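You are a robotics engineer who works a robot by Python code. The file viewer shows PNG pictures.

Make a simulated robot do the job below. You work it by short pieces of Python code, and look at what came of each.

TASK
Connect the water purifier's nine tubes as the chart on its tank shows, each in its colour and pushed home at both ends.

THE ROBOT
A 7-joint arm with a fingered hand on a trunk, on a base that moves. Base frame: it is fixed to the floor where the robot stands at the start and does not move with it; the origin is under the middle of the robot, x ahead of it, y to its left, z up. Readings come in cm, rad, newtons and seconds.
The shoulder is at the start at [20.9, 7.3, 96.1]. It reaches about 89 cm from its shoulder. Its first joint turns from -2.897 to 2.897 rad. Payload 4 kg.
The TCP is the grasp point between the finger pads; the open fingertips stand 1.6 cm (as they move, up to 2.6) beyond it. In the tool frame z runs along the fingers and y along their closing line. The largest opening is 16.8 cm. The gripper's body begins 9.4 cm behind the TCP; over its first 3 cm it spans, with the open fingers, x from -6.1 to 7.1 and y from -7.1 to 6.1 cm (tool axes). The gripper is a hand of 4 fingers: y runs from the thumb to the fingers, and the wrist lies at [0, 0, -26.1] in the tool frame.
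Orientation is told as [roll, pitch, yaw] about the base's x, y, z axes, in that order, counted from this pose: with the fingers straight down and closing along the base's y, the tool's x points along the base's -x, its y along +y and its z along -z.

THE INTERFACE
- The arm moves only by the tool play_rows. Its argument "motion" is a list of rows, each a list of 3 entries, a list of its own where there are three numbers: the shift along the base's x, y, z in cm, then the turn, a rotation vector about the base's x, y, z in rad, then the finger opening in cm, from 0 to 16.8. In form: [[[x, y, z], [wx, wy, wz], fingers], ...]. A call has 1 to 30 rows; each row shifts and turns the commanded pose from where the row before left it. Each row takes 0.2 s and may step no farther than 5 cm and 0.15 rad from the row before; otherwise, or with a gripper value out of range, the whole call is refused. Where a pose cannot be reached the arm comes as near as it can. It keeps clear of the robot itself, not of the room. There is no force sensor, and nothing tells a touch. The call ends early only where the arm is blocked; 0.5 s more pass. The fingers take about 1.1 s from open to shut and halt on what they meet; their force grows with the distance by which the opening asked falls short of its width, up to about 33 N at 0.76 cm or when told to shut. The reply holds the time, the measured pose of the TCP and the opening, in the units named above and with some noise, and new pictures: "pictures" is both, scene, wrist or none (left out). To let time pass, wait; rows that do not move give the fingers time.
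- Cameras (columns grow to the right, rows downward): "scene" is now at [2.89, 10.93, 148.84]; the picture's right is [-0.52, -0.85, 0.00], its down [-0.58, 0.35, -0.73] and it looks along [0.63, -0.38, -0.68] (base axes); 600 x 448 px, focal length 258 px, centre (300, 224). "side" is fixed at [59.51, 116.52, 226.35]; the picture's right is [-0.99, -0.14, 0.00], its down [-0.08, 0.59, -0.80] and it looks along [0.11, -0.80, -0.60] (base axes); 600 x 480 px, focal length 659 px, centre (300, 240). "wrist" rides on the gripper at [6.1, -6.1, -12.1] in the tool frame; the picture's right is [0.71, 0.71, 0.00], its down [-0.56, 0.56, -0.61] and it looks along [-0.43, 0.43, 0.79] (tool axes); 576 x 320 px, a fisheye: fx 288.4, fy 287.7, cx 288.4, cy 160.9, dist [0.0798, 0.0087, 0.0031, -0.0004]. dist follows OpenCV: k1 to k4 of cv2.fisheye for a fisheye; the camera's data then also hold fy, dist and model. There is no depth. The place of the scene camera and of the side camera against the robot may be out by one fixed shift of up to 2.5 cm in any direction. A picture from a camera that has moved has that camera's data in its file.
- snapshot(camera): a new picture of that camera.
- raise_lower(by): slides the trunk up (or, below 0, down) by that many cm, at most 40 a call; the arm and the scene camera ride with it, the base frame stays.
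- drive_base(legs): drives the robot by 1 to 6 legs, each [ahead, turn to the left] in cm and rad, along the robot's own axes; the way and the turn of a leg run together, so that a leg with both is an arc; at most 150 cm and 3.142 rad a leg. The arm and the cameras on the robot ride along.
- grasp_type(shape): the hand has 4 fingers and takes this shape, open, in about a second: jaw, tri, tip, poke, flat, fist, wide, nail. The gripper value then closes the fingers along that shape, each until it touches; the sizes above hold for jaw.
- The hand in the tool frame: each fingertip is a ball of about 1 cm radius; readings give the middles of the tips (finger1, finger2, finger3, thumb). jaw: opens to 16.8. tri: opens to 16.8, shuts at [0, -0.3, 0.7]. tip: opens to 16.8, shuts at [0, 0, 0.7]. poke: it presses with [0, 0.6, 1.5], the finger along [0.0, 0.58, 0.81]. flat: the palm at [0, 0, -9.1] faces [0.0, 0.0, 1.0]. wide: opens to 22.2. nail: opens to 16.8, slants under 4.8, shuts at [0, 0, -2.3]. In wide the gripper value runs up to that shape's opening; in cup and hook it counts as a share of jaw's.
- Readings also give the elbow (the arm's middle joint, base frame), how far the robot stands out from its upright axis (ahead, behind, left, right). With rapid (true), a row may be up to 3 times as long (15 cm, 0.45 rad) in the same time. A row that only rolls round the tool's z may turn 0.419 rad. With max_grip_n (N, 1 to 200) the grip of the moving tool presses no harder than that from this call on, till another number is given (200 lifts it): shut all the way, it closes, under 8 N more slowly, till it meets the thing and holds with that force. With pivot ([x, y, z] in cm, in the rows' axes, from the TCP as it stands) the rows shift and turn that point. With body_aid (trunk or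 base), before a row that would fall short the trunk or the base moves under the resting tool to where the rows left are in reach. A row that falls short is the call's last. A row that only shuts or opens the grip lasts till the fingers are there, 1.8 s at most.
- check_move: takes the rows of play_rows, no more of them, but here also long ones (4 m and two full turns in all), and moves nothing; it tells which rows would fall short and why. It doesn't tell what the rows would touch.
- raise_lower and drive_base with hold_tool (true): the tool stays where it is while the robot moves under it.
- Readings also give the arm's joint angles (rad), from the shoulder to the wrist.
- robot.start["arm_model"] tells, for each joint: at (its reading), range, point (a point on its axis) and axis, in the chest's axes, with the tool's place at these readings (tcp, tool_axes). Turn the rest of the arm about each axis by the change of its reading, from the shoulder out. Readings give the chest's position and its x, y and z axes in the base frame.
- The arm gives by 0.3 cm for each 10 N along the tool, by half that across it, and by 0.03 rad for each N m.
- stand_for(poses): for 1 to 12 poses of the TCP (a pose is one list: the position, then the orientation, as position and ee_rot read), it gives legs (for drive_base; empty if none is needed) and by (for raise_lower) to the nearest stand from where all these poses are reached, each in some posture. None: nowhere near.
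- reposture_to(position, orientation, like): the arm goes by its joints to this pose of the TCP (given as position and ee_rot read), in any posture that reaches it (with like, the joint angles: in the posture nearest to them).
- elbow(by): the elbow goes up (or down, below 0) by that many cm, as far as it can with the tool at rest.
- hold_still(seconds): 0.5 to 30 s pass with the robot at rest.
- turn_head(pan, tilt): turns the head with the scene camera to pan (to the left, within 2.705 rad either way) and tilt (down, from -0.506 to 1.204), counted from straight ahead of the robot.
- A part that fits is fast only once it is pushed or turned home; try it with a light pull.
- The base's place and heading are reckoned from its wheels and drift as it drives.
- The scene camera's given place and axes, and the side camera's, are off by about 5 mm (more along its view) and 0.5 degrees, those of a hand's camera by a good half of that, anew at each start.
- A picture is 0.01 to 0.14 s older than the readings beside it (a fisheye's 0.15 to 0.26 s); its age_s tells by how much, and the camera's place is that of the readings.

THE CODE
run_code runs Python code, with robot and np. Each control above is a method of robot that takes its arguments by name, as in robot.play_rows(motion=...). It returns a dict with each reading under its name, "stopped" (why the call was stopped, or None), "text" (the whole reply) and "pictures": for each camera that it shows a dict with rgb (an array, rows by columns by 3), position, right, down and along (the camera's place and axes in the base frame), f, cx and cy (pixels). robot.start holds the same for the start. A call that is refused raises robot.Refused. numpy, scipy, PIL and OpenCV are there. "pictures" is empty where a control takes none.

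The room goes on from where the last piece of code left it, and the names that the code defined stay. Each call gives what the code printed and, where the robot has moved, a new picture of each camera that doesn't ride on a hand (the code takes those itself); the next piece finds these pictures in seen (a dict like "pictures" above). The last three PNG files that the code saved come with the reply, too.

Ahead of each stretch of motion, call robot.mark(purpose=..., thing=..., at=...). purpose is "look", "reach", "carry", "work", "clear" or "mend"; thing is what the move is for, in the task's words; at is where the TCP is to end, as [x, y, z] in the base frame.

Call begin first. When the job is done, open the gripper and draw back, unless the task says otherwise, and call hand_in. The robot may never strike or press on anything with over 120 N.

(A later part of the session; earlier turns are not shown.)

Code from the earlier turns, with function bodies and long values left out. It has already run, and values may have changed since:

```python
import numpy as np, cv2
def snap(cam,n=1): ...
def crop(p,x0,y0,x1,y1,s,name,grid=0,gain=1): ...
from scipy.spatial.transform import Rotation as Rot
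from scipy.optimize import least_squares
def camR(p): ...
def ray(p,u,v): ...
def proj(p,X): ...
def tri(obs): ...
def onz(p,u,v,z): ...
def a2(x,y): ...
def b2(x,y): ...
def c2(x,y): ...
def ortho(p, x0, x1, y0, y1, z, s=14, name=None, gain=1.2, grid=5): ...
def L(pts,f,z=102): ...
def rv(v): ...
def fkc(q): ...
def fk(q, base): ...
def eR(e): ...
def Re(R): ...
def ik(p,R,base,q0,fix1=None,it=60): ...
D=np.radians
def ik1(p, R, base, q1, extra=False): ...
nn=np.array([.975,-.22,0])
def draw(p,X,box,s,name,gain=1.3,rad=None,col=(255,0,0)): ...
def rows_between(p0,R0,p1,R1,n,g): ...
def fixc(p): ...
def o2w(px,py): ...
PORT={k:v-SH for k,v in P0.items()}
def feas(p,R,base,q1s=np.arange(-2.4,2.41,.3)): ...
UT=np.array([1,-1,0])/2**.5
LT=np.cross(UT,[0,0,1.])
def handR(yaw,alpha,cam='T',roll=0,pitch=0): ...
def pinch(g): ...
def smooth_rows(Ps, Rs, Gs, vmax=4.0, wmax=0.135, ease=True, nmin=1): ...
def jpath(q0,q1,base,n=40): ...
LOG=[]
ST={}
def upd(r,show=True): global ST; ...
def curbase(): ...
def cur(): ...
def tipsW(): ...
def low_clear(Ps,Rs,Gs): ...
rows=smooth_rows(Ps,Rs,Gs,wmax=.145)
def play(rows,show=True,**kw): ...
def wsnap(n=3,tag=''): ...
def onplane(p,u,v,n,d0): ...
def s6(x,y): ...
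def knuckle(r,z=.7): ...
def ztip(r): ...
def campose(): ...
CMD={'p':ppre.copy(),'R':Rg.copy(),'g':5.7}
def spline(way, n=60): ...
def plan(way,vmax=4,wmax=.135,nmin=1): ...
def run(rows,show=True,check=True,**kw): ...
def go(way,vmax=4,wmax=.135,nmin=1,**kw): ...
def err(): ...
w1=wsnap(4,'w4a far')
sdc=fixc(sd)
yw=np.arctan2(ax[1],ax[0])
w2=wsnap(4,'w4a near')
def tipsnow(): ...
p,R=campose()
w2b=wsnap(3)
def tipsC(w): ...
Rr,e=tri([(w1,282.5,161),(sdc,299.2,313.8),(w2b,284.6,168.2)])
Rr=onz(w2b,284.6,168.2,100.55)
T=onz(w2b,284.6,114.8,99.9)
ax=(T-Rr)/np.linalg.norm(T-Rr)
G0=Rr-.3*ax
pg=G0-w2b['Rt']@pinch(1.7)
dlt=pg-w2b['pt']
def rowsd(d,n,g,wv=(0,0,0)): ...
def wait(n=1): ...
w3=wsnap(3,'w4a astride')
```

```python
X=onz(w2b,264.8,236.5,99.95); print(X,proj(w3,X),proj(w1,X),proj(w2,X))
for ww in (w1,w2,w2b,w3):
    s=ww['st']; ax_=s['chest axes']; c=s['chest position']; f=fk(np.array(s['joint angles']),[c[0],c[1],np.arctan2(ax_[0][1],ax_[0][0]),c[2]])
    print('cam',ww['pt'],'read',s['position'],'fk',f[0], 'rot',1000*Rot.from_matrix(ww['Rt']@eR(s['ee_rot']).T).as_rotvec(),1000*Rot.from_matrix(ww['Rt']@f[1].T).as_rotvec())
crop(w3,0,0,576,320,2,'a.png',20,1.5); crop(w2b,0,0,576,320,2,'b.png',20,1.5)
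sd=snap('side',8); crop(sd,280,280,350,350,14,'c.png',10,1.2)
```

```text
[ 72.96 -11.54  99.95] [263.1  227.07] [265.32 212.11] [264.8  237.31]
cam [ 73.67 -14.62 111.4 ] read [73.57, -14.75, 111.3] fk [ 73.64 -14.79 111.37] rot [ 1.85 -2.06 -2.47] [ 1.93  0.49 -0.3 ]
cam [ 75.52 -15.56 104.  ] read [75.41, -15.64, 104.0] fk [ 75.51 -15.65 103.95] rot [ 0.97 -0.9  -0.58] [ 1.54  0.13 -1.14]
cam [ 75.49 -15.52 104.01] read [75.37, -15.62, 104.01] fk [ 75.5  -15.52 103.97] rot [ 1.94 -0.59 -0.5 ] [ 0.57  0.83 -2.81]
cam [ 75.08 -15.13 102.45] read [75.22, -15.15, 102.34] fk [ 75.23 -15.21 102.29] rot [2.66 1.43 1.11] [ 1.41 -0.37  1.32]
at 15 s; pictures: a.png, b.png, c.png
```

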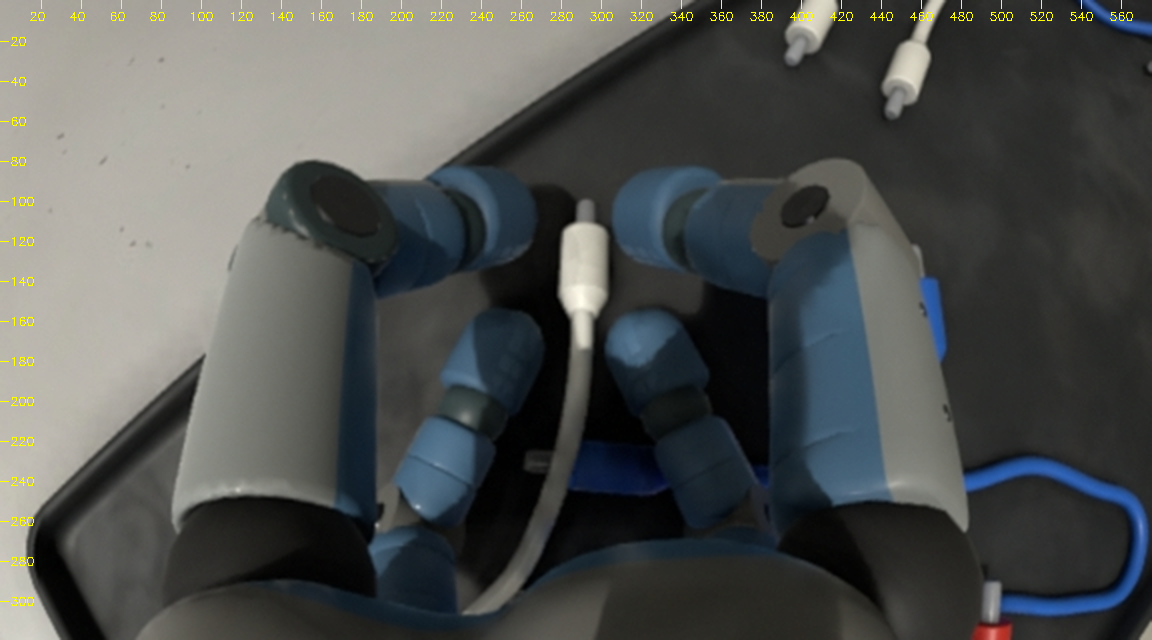

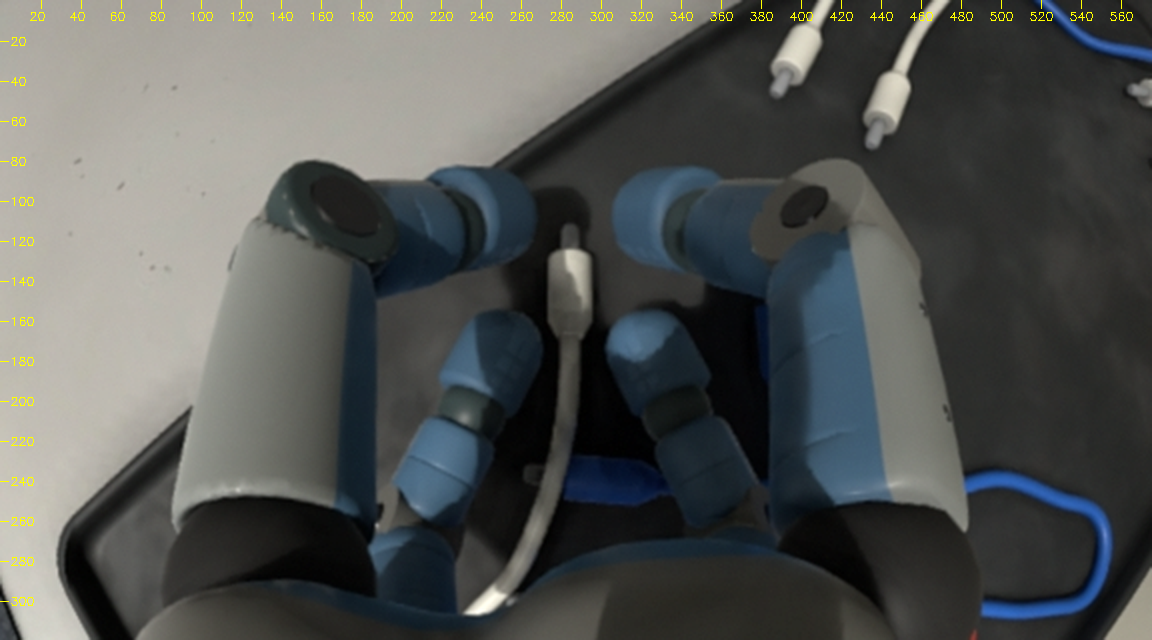

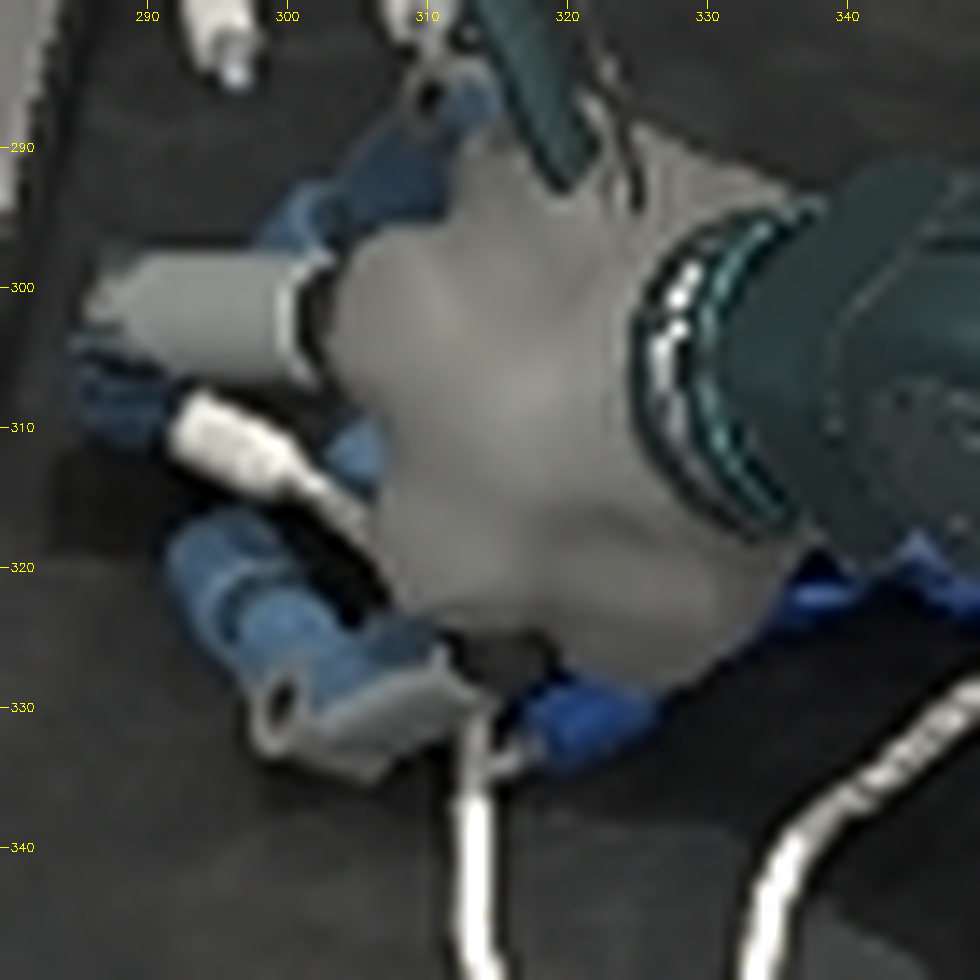

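```python
def align(wa,wb,uv,z=99.95,half=14):
    # predicted vs measured place of a patch lying at height z
    X=onz(wa,*uv,z); g=np.arange(-half,half+1)*.1; GX,GY=np.meshgrid(g,g); Pp=X+np.stack([GX,GY,0*GX],-1)
    ims=[]
    for ww in (wa,wb):
        m=proj(ww,Pp).astype(np.float32); ims.append(cv2.remap(cv2.cvtColor(ww['rgb'],cv2.COLOR_RGB2GRAY).astype(np.float32),m[...,0],m[...,1],cv2.INTER_CUBIC))
    M=np.eye(2,3,dtype=np.float32); cc,M=cv2.findTransformECC(ims[0],ims[1],M,cv2.MOTION_TRANSLATION,(3,100,1e-5),None,1); return X,M[:,2]*.1,round(cc,2)
for uv in [(391,39),(438,64)]:
    for ww in (w2,w3,w1): 
        try: print(align(w2b,ww,uv))
        except Exception as ex: print('x')
print(align(w2b,w3,(540,260),99.6,20))
```

```text
(array([ 78.18, -28.55,  99.95]), array([-0.04,  0.02], dtype=float32), 1.0)
(array([ 78.18, -28.55,  99.95]), array([-0.17, -0.04], dtype=float32), 0.98)
(array([ 78.18, -28.55,  99.95]), array([ 0.11, -0.32], dtype=float32), 0.97)
(array([ 74.19, -30.05,  99.95]), array([-0.01,  0.05], dtype=float32), 1.0)
(array([ 74.19, -30.05,  99.95]), array([-0.17, -0.04], dtype=float32), 0.97)
(array([ 74.19, -30.05,  99.95]), array([ 0.45, -1.12], dtype=float32), 0.56)
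(array([ 57.34, -25.62,  99.6 ]), array([-0.26, -0.15], dtype=float32), 0.95)
at 15 s; pictures: none, as the robot has not moved
```

```python
w3b=wsnap(2); print(w3b['pt'],w3b['age_s'],[align(w2b,w3b,uv)[1] for uv in [(391,39),(438,64)]])
upd(robot.hold_still(seconds=.5)); print(ST['fingertips'])
w3c=wsnap(3); print(w3c['pt'],w3c['age_s'],[align(w2b,w3c,uv)[1] for uv in [(391,39),(438,64)]],err(),fk(np.array(ST['joint angles']),curbase())[0])
draw(w3c,np.vstack([T,Rr,G0,tipsC(w3c)]),(190,60,390,260),5,'a.png',1.5,rad=[.25,.3,.3,.9,.9,.9,.9])
```

```text
[ 75.08 -15.13 102.45] 0.226 [array([-0.17, -0.04], dtype=float32), array([-0.17, -0.04], dtype=float32)]
t 15.0 p [75.18, -15.14, 102.33] e [-0.735, 0.591, 1.425] g 3.42 q [-0.703, 0.944, 0.555, 1.58, 0.356, 0.143, 2.595] chest [0.03, -0.01, 110.0]  
[[2.68, -0.01, 0.72], [0.03, 2.6, 0.63], [-2.62, -0.01, 0.66], [0.05, -2.63, 0.69]]
[ 75.07 -15.13 102.46] 0.234 [array([-0.16, -0.07], dtype=float32), array([-0.16, -0.08], dtype=float32)] (array([-0.22, -0.09,  0.36]), array([ 0., -0.,  0.])) [ 75.22 -15.13 102.3 ]
at 15 s; pictures: scene, side, a.png
```

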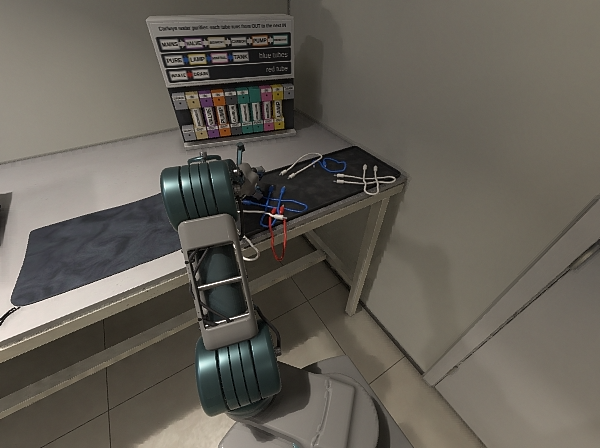

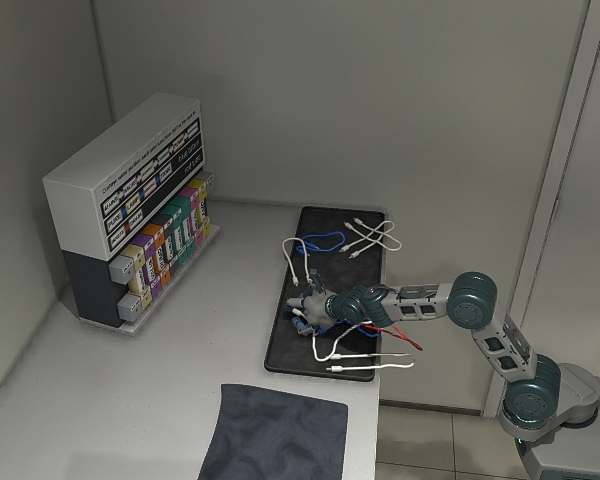

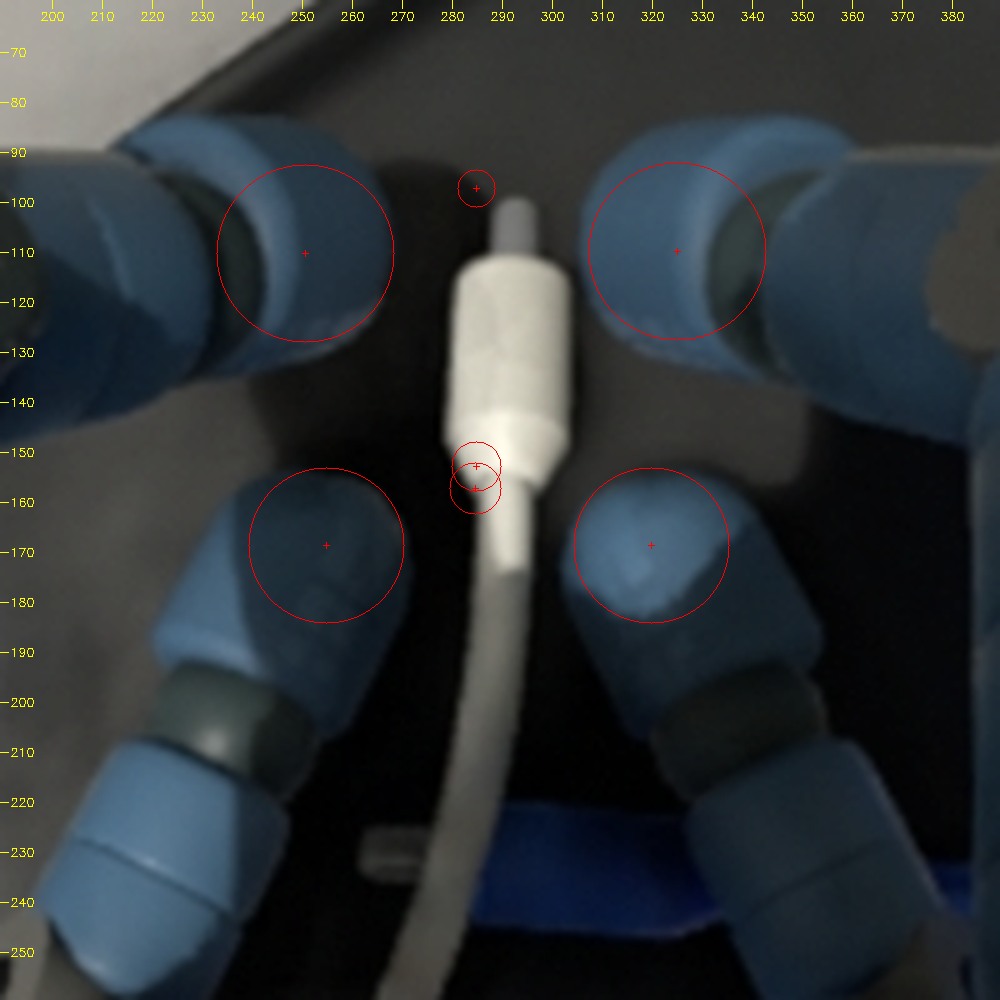

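```python
dv=np.array([np.cos(yw),np.sin(yw),0]); lv=np.array([-dv[1],dv[0],0])
r=run(rowsd(-.3*dv-.2*lv+[0,0,-.3],1,3.6)+rowsd([0,0,0],1,0)+rowsd([0,0,0],1,0),max_grip_n=15); print(ST['fingertips'],err())
w4=wsnap(3,'w4a shut'); draw(w4,tipsC(w4),(190,60,390,260),5,'a.png',1.5,rad=.9)
sd=snap('side',8); crop(sd,280,280,350,350,14,'c.png',10,1.2)
```

```text
t 17.0 p [74.78, -14.96, 101.88] e [-0.731, 0.589, 1.429] g 0.01 q [-0.71, 0.955, 0.552, 1.6, 0.353, 0.129, 2.599] chest [0.03, -0.02, 110.0]  
[[1.02, -0.01, 0.66], [0.03, 1.4, 0.79], [-1.33, -0.03, 0.88], [0.01, -0.8, 0.85]] (array([-0.09, -0.01,  0.15]), array([0.01, 0.  , 0.  ]))
at 17 s; pictures: scene, side, a.png, c.png
```

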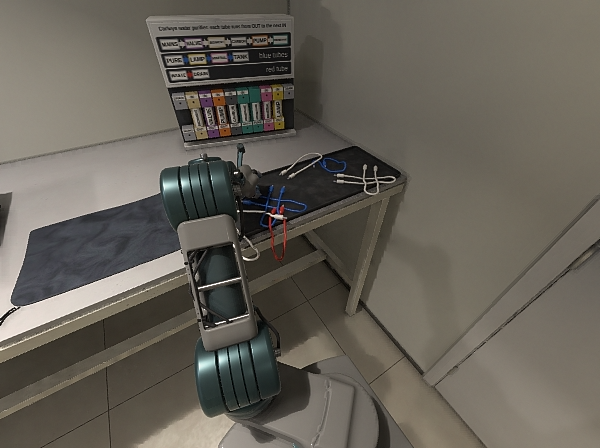

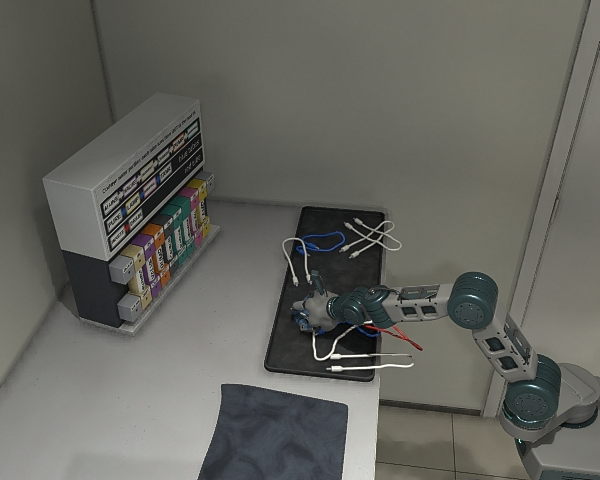

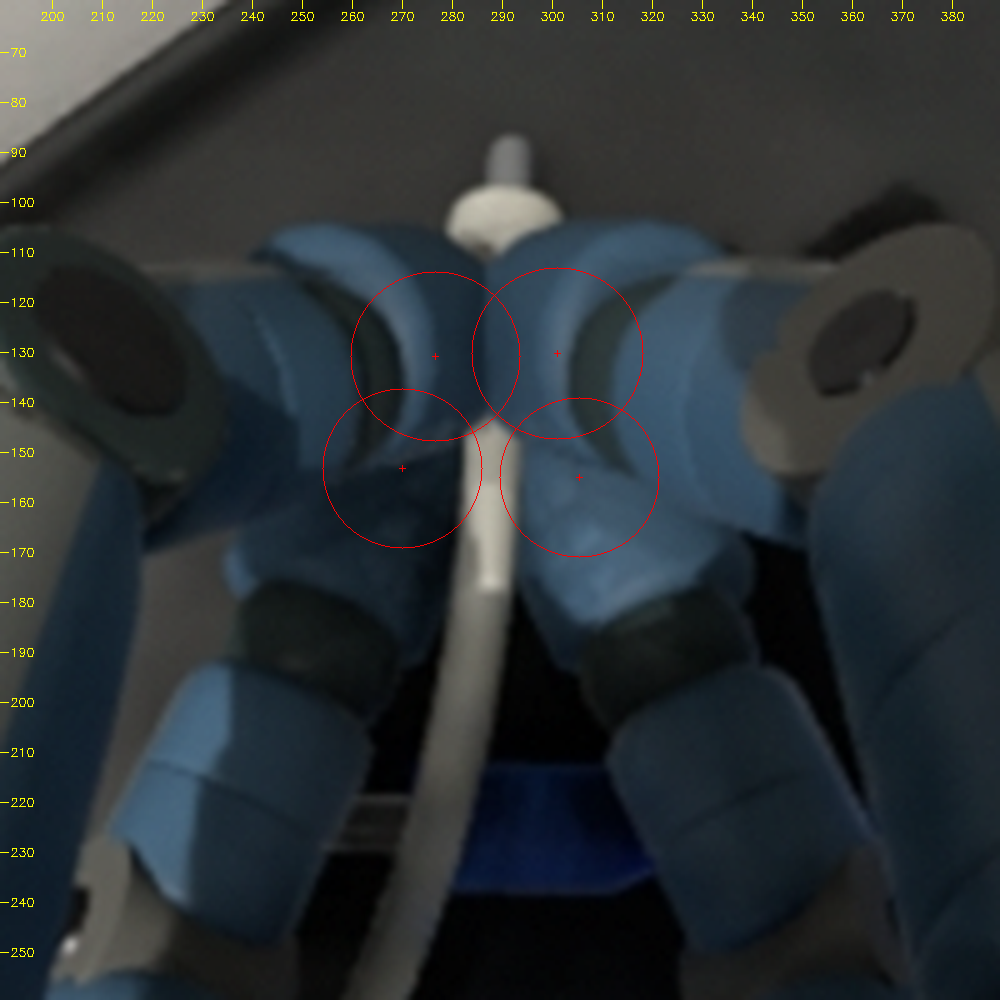

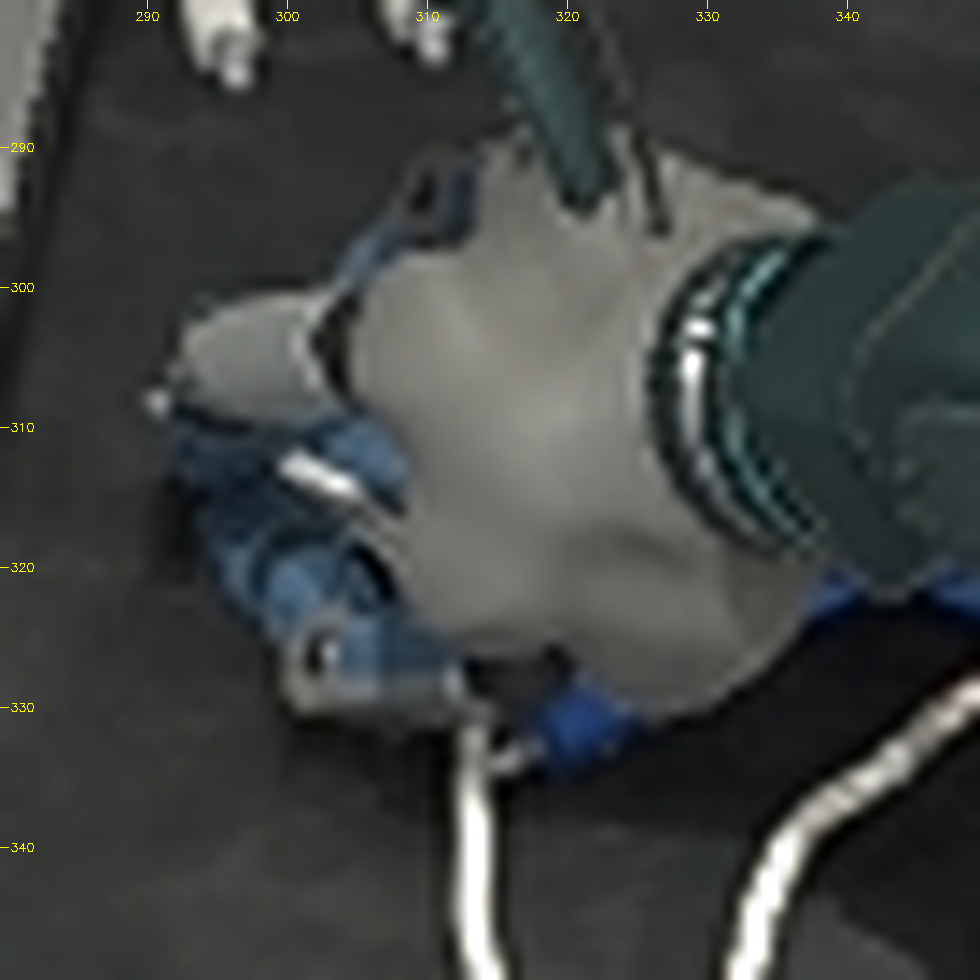

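```python
robot.mark(purpose='carry',thing='white tube',at=[75,-15,116])
r=run(rowsd([0,0,1],1,0)+rowsd([0,0,13],5,0)+wait(2)); print(ST['fingertips'],err())
w5=wsnap(3,'w4a lifted'); draw(w5,tipsC(w5),(0,0,576,320),2,'a.png',1.5,rad=.9)
sd=snap('side',8); crop(sd,250,230,430,390,6,'b.png',10,1.2)
sc=snap('scene',6); crop(sc,190,100,330,270,6,'c.png',10,1.4)
```

```text
t 18.7 p [74.97, -15.0, 115.91] e [-0.733, 0.589, 1.428] g 0.01 q [-0.62, 0.826, 0.38, 1.356, 0.44, 0.518, 2.449] chest [0.08, -0.01, 110.0]  
[[0.9, 0.11, 0.69], [0.03, 1.4, 0.79], [-1.33, -0.03, 0.88], [0.01, -0.8, 0.85]] (array([ 0.16, -0.07,  0.02]), array([ 0., -0., -0.]))
at 19 s; pictures: scene, side, a.png, b.png, c.png
```

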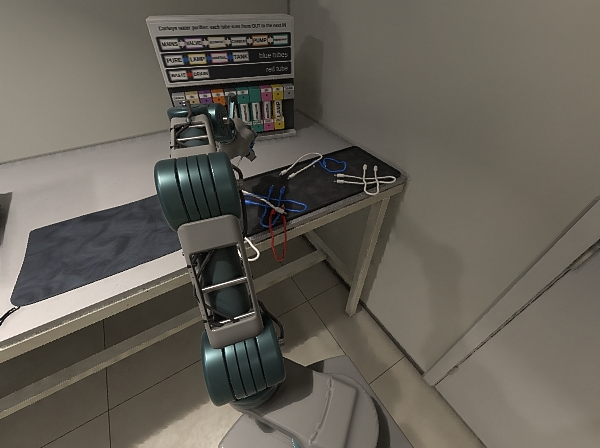

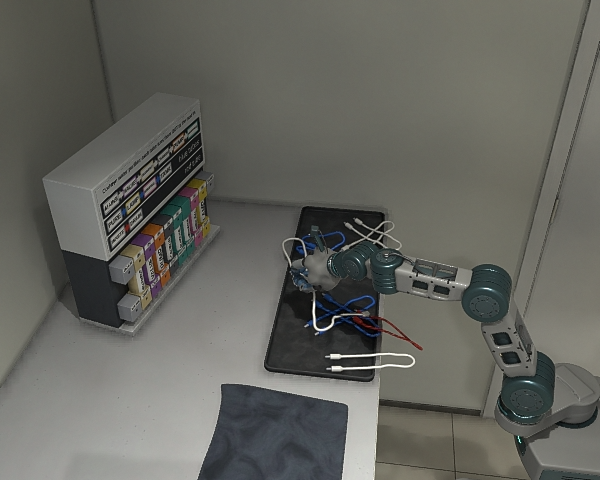

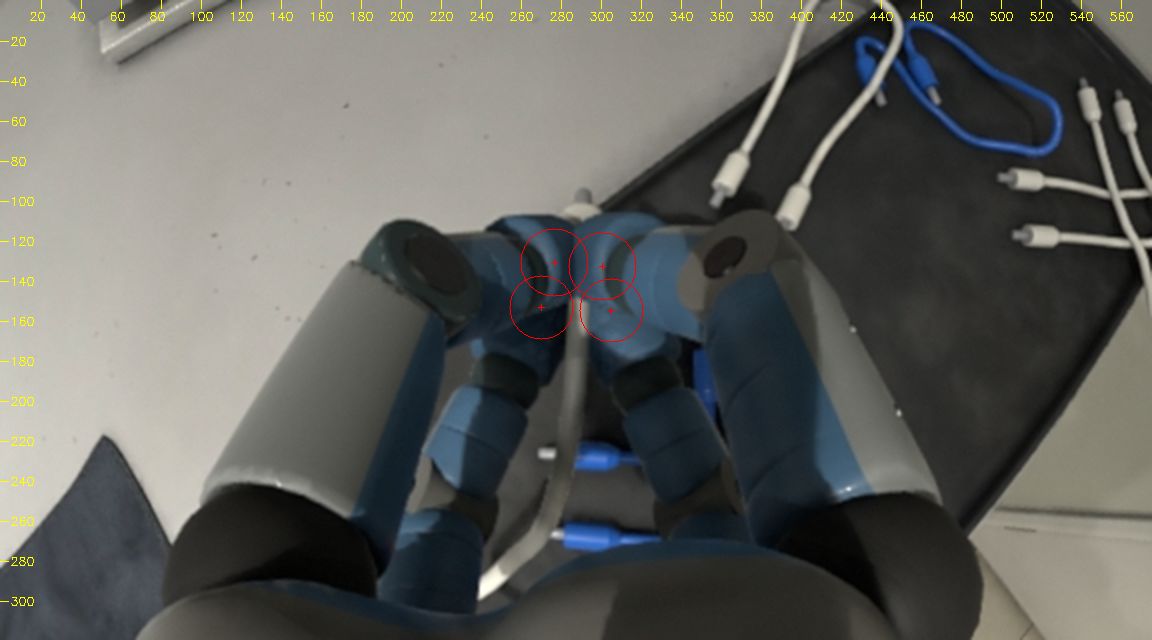

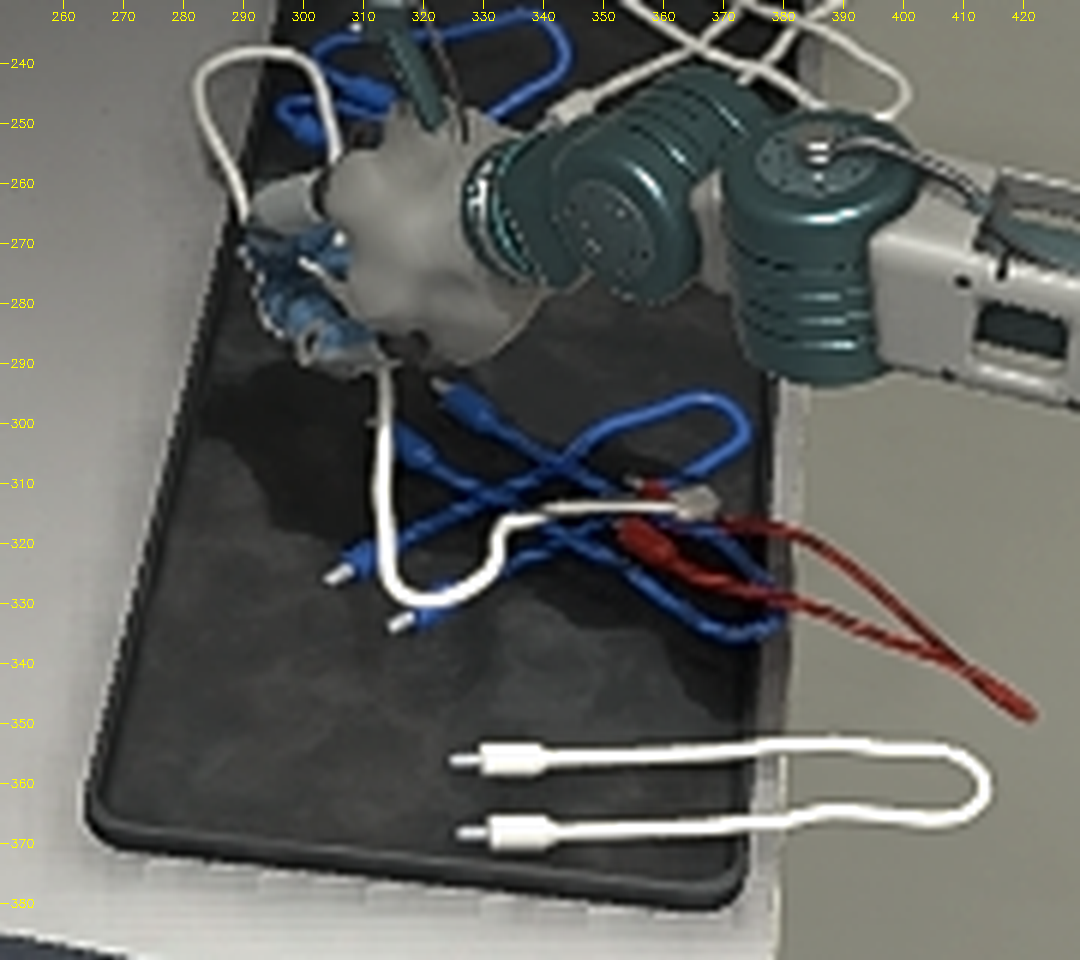

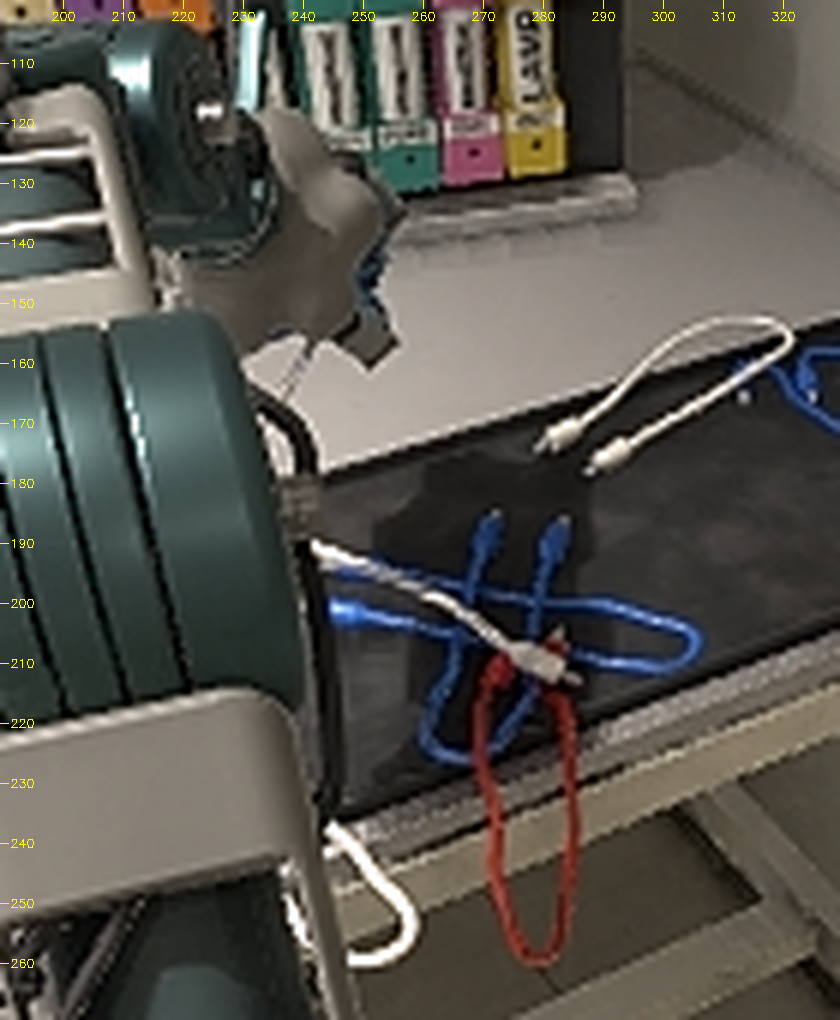

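```python
robot.mark(purpose='carry',thing='white tube',at=[75,-15,116])
r=upd(robot.drive_base(legs=[[4,-.8],[11.7,0],[4,.8]],hold_tool=True)); print(r['text'])
print(err())
w6=wsnap(3,'after drive'); crop(w6,0,0,576,320,2,'a.png',20,1.4)
sd=snap('side',8); crop(sd,250,200,600,480,3,'b.png',20,1.2)
```

```text
t 35.7 p [74.7, -14.82, 115.99] e [-0.734, 0.588, 1.427] g 0.01 q [-1.031, 1.035, -0.051, 1.915, 0.578, 0.428, 2.56] chest [14.83, -11.33, 110.15]  
t: 35.7
position: [74.7, -14.82, 115.99]
ee_rot: [-0.734, 0.588, 1.427]
gripper_width: 0.01
shape: jaw
fingertips: [[0.9, 0.11, 0.69], [0.03, 1.4, 0.79], [-1.33, -0.03, 0.88], [0.01, -0.8, 0.85]]
joint angles: [-1.031, 1.035, -0.051, 1.915, 0.578, 0.428, 2.56]
elbow: [31.78, 2.91, 136.65]
trunk travel left (down, up): [-58.5, 0.5]
robot x, y, heading: [14.97, -11.12, -0.005]
stands out: [62.6, 26.4, 26.7, 26.7]
chest position: [14.83, -11.33, 110.15]
chest axes: [[1.0, -0.008, -0.0001], [0.008, 1.0, -0.0001], [0.0001, 0.0001, 1.0]]
head pan, tilt: [-0.546, 0.747]
(array([-0.14,  0.33,  0.02]), array([0., 0., 0.]))
at 36 s; pictures: scene, side, a.png, b.png
```

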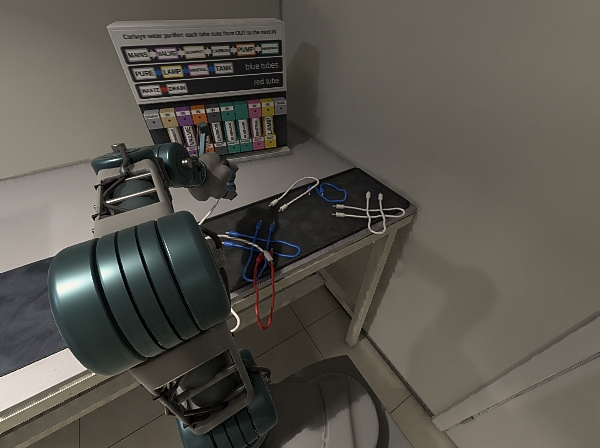

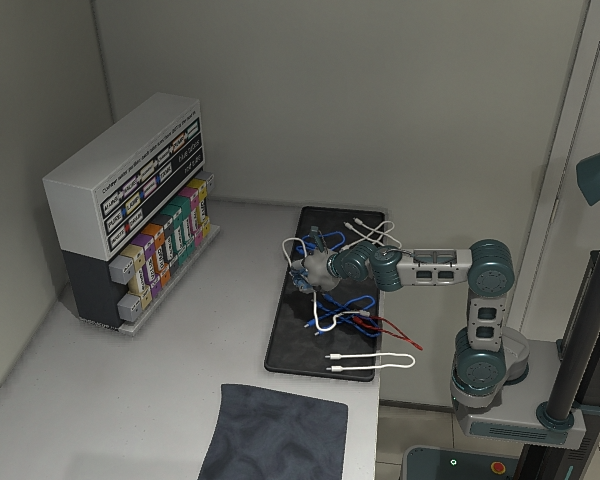

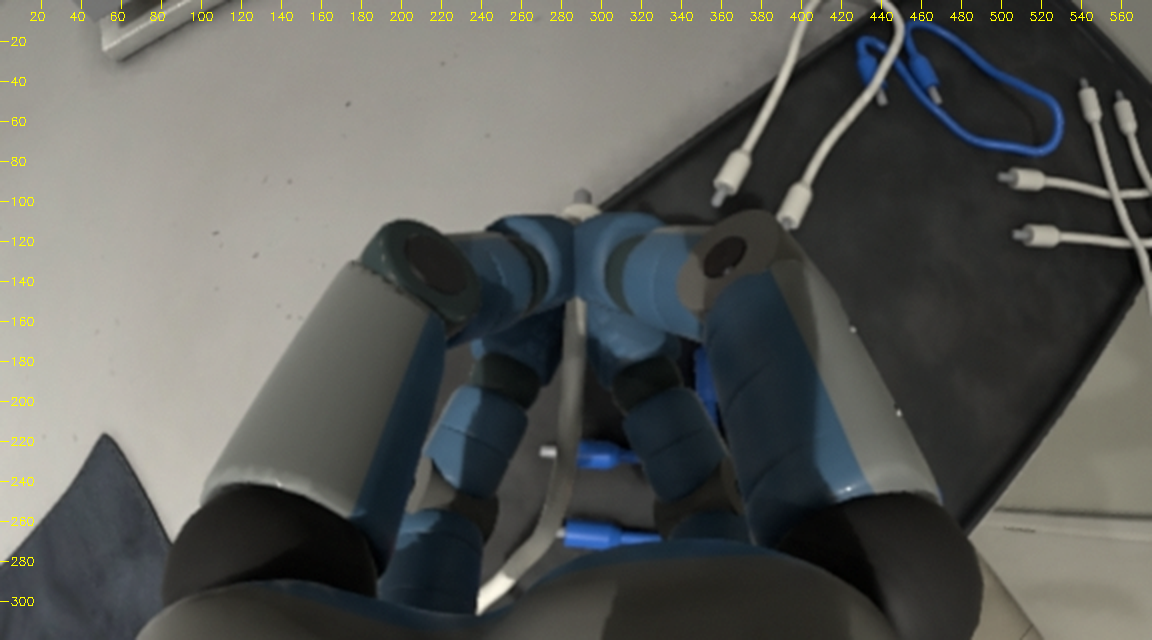

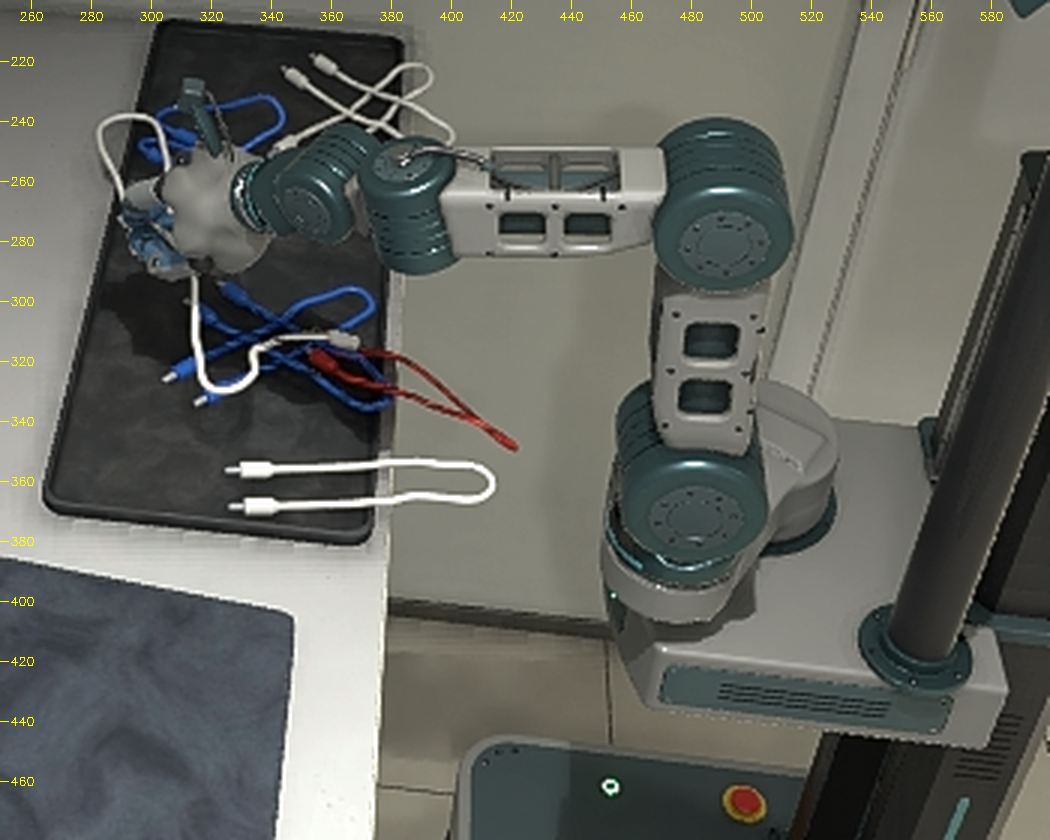

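```python
CMD['p'],CMD['R']=cur()
YP=np.arctan2(-.22,.975); TIP=.54*UT-.2*LT+np.array([0,0,5.0])
Rb=handR(YP,D(12))
pA=PORT['b4']-9*nn+[0,0,13]-Rb@TIP; print(pA)
robot.mark(purpose='carry',thing='white tube',at=[float(x) for x in PORT['b4']-Rb@TIP])
Rm=handR(D(-30),D(34))
r=go([(np.array([78,-16,123.]),Rm,0),(np.array([90,-19.5,124.]),handR(D(-18),D(24)),0),(pA,Rb,0)],vmax=3.5,wmax=.1)
run(wait(1),False,False)
wA=wsnap(4,'wayA'); print(err())
draw(wA,np.array(list(PORT.values())),(0,0,576,320),2,'a.png',1.4)
sd=snap('side',8); crop(sd,130,170,370,350,5,'b.png',20,1.2)
```

```text
[ 99.4  -21.35 119.33]
t 38.4 p [99.41, -21.2, 119.16] e [-1.275, 0.765, 1.554] g 0.01 q [-0.541, 0.859, 0.408, 1.573, -0.101, -0.195, 2.311] chest [14.83, -11.35, 110.15]  
(array([ 0.07,  0.32, -0.16]), array([-0.,  0., -0.]))
at 39 s; pictures: scene, side, a.png, b.png
```

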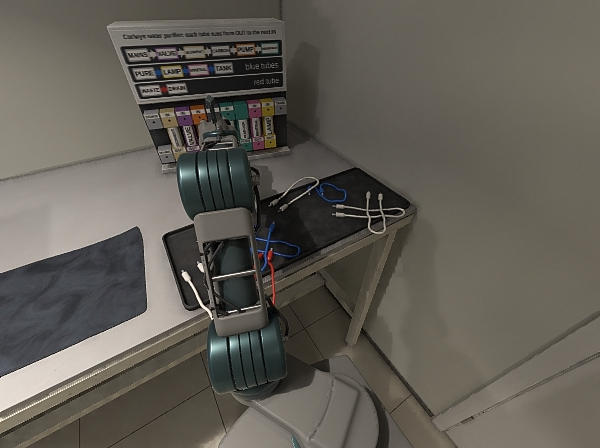

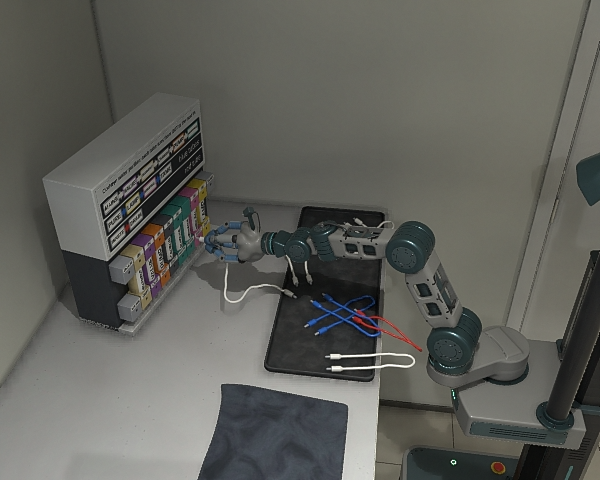

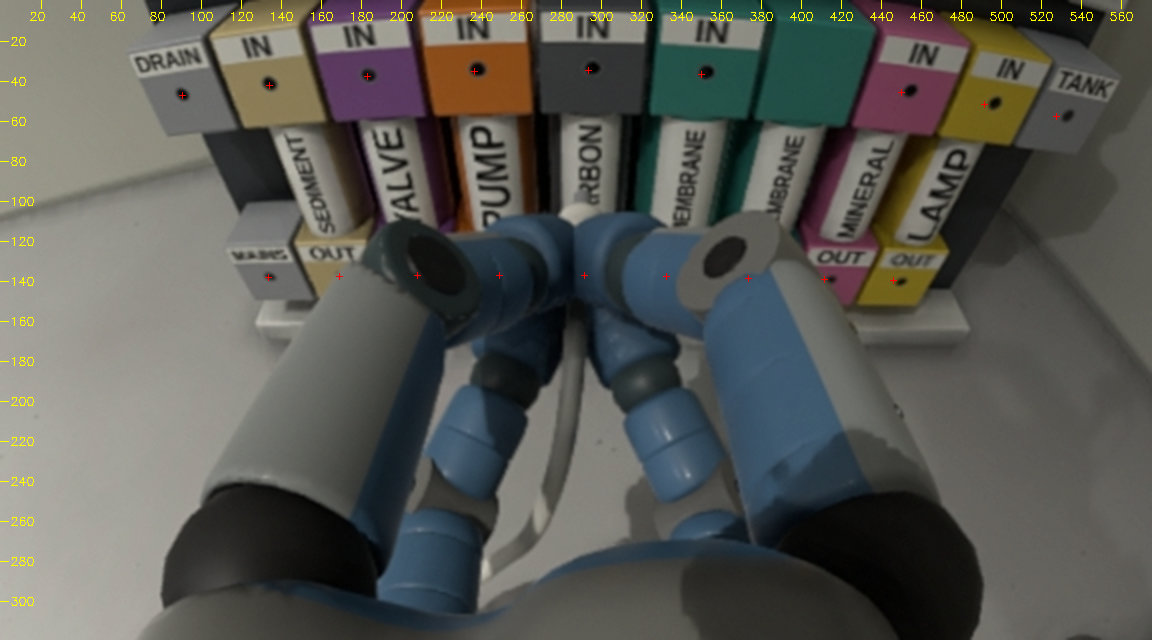

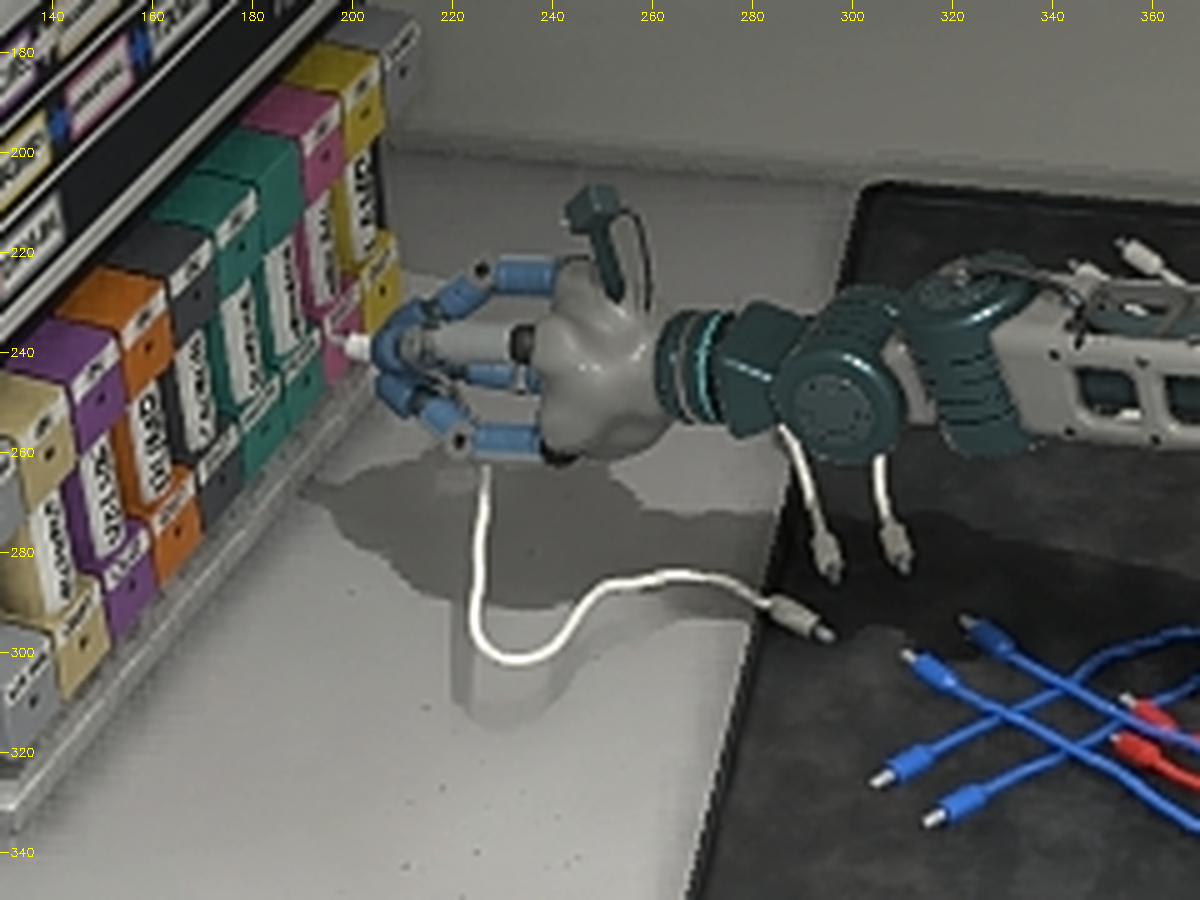

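```python
KEYS=list(PORT.keys())
def gridpt(k,pitch=5.,H=13.): return np.array([0,-(int(k[1])-4.5)*pitch,H if k[0]=='t' else 0.])   # purifier frame: x into the face, y left, z up
def findhole(p,uv,rad=7):
    g=p['rgb'].astype(float).max(2); u0,v0=uv
    for it in range(3):
        x0,y0=int(round(u0))-rad-2,int(round(v0))-rad-2
        if x0<0 or y0<0 or x0+2*rad+5>g.shape[1] or y0+2*rad+5>g.shape[0]: return None
        a=g[y0:y0+2*rad+5,x0:x0+2*rad+5]; Y,X=np.mgrid[y0:y0+2*rad+5,x0:x0+2*rad+5]; d=np.hypot(X-u0,Y-v0)
        bg=np.median(a[(d>rad-1)&(d<rad+1.5)]); lo=a[d<rad].min()
        if lo>.6*bg: return None
        wv=np.clip(((bg*.8)-a)/(bg*.8-lo)*1.3,0,1)*(d<rad); u0,v0=(wv*X).sum()/wv.sum(),(wv*Y).sum()/wv.sum()
    return np.array([u0,v0]),wv.sum()
obsA={}
for k in ['t0','t1','t2','t3','t4','t5','t7','t8','t9','b0','b8']:
    h=findhole(wA,proj(wA,PORT[k])+[2,0]); obsA[k]=h[0]; print(k,h)
def fitgrid(views,x0,free_scale=False):
    def f(x):
        R=rv([0,0,x[3]]); res=[]
        for p,ob in views:
            for k,uv in ob.items(): res+=list(proj(p,R@gridpt(k,5 if not free_scale else x[4],x[5])+x[:3])-uv)
        return np.r_[res,(x[4]-5)*10,(x[5]-13)*1]
    s=least_squares(f,x0); return s.x,s.fun
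x0=np.r_[(PORT['b4']+PORT['b5'])/2,YP,5,13]
xg,res=fitgrid([(wA,obsA)],x0); print(x0,xg,np.degrees(xg[3]),res)
def pnp(p,ob,H=13.):
    def f(x):
        R=rv(x[3:6])@rv([0,0,YP]); return np.concatenate([proj(p,R@gridpt(k,5,x[6])+x[:3])-uv for k,uv in ob.items()])
    s=least_squares(f,np.r_[x0[:3],0,0,0,13]); return s.x,s.fun
x,res=pnp(wA,obsA); print(x[:3],np.degrees(x[3:6]),x[6],res)
crop(wA,215,10,365,150,8,'a.png',10,1.6); crop(sd,180,220,230,260,22,'b.png',10,1.2)
```

```text
t0 (array([90.84, 46.71]), np.float64(22.64828767123288))
t1 (array([134.4 ,  41.33]), np.float64(30.872340425531917))
t2 (array([183.95,  37.1 ]), np.float64(28.885537190082648))
t3 (array([238.47,  34.15]), np.float64(38.916402116402125))
t4 (array([295.93,  33.53]), np.float64(28.399319727891154))
t5 (array([352.86,  35.65]), np.float64(33.51467889908257))
t7 (array([454.84,  44.88]), np.float64(29.06527777777778))
t8 (array([497.09,  51.11]), np.float64(24.900000000000002))
t9 (array([533.5 ,  57.44]), np.float64(19.900662251655632))
b0 (array([134.68, 137.86]), np.float64(10.976237623762378))
b8 (array([450.19, 140.45]), np.float64(12.096069868995631))
[112.46 -27.03 105.82  -0.22   5.    13.  ] [112.14 -27.22 106.06  -0.23   5.    12.95] -13.24368154349557 [-0.09 -0.05 -0.02 -0.05  0.05 -0.22  0.13 -0.01  0.01  0.11  0.04 -0.1  -0.08  0.08 -0.11  0.03 -0.2   0.07 -0.14  0.09  0.26  0.14  0.   -0.05]
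[112.18 -27.24 106.04] [-0.08 -0.22 -0.55] 12.981214166715306 [-0.09  0.03 -0.05  0.01 -0.   -0.17  0.07  0.03 -0.05  0.13  0.01 -0.1  -0.03  0.05 -0.02 -0.01 -0.07  0.03  0.13 -0.01  0.12  0.01]
at 39 s; pictures: a.png, b.png
```

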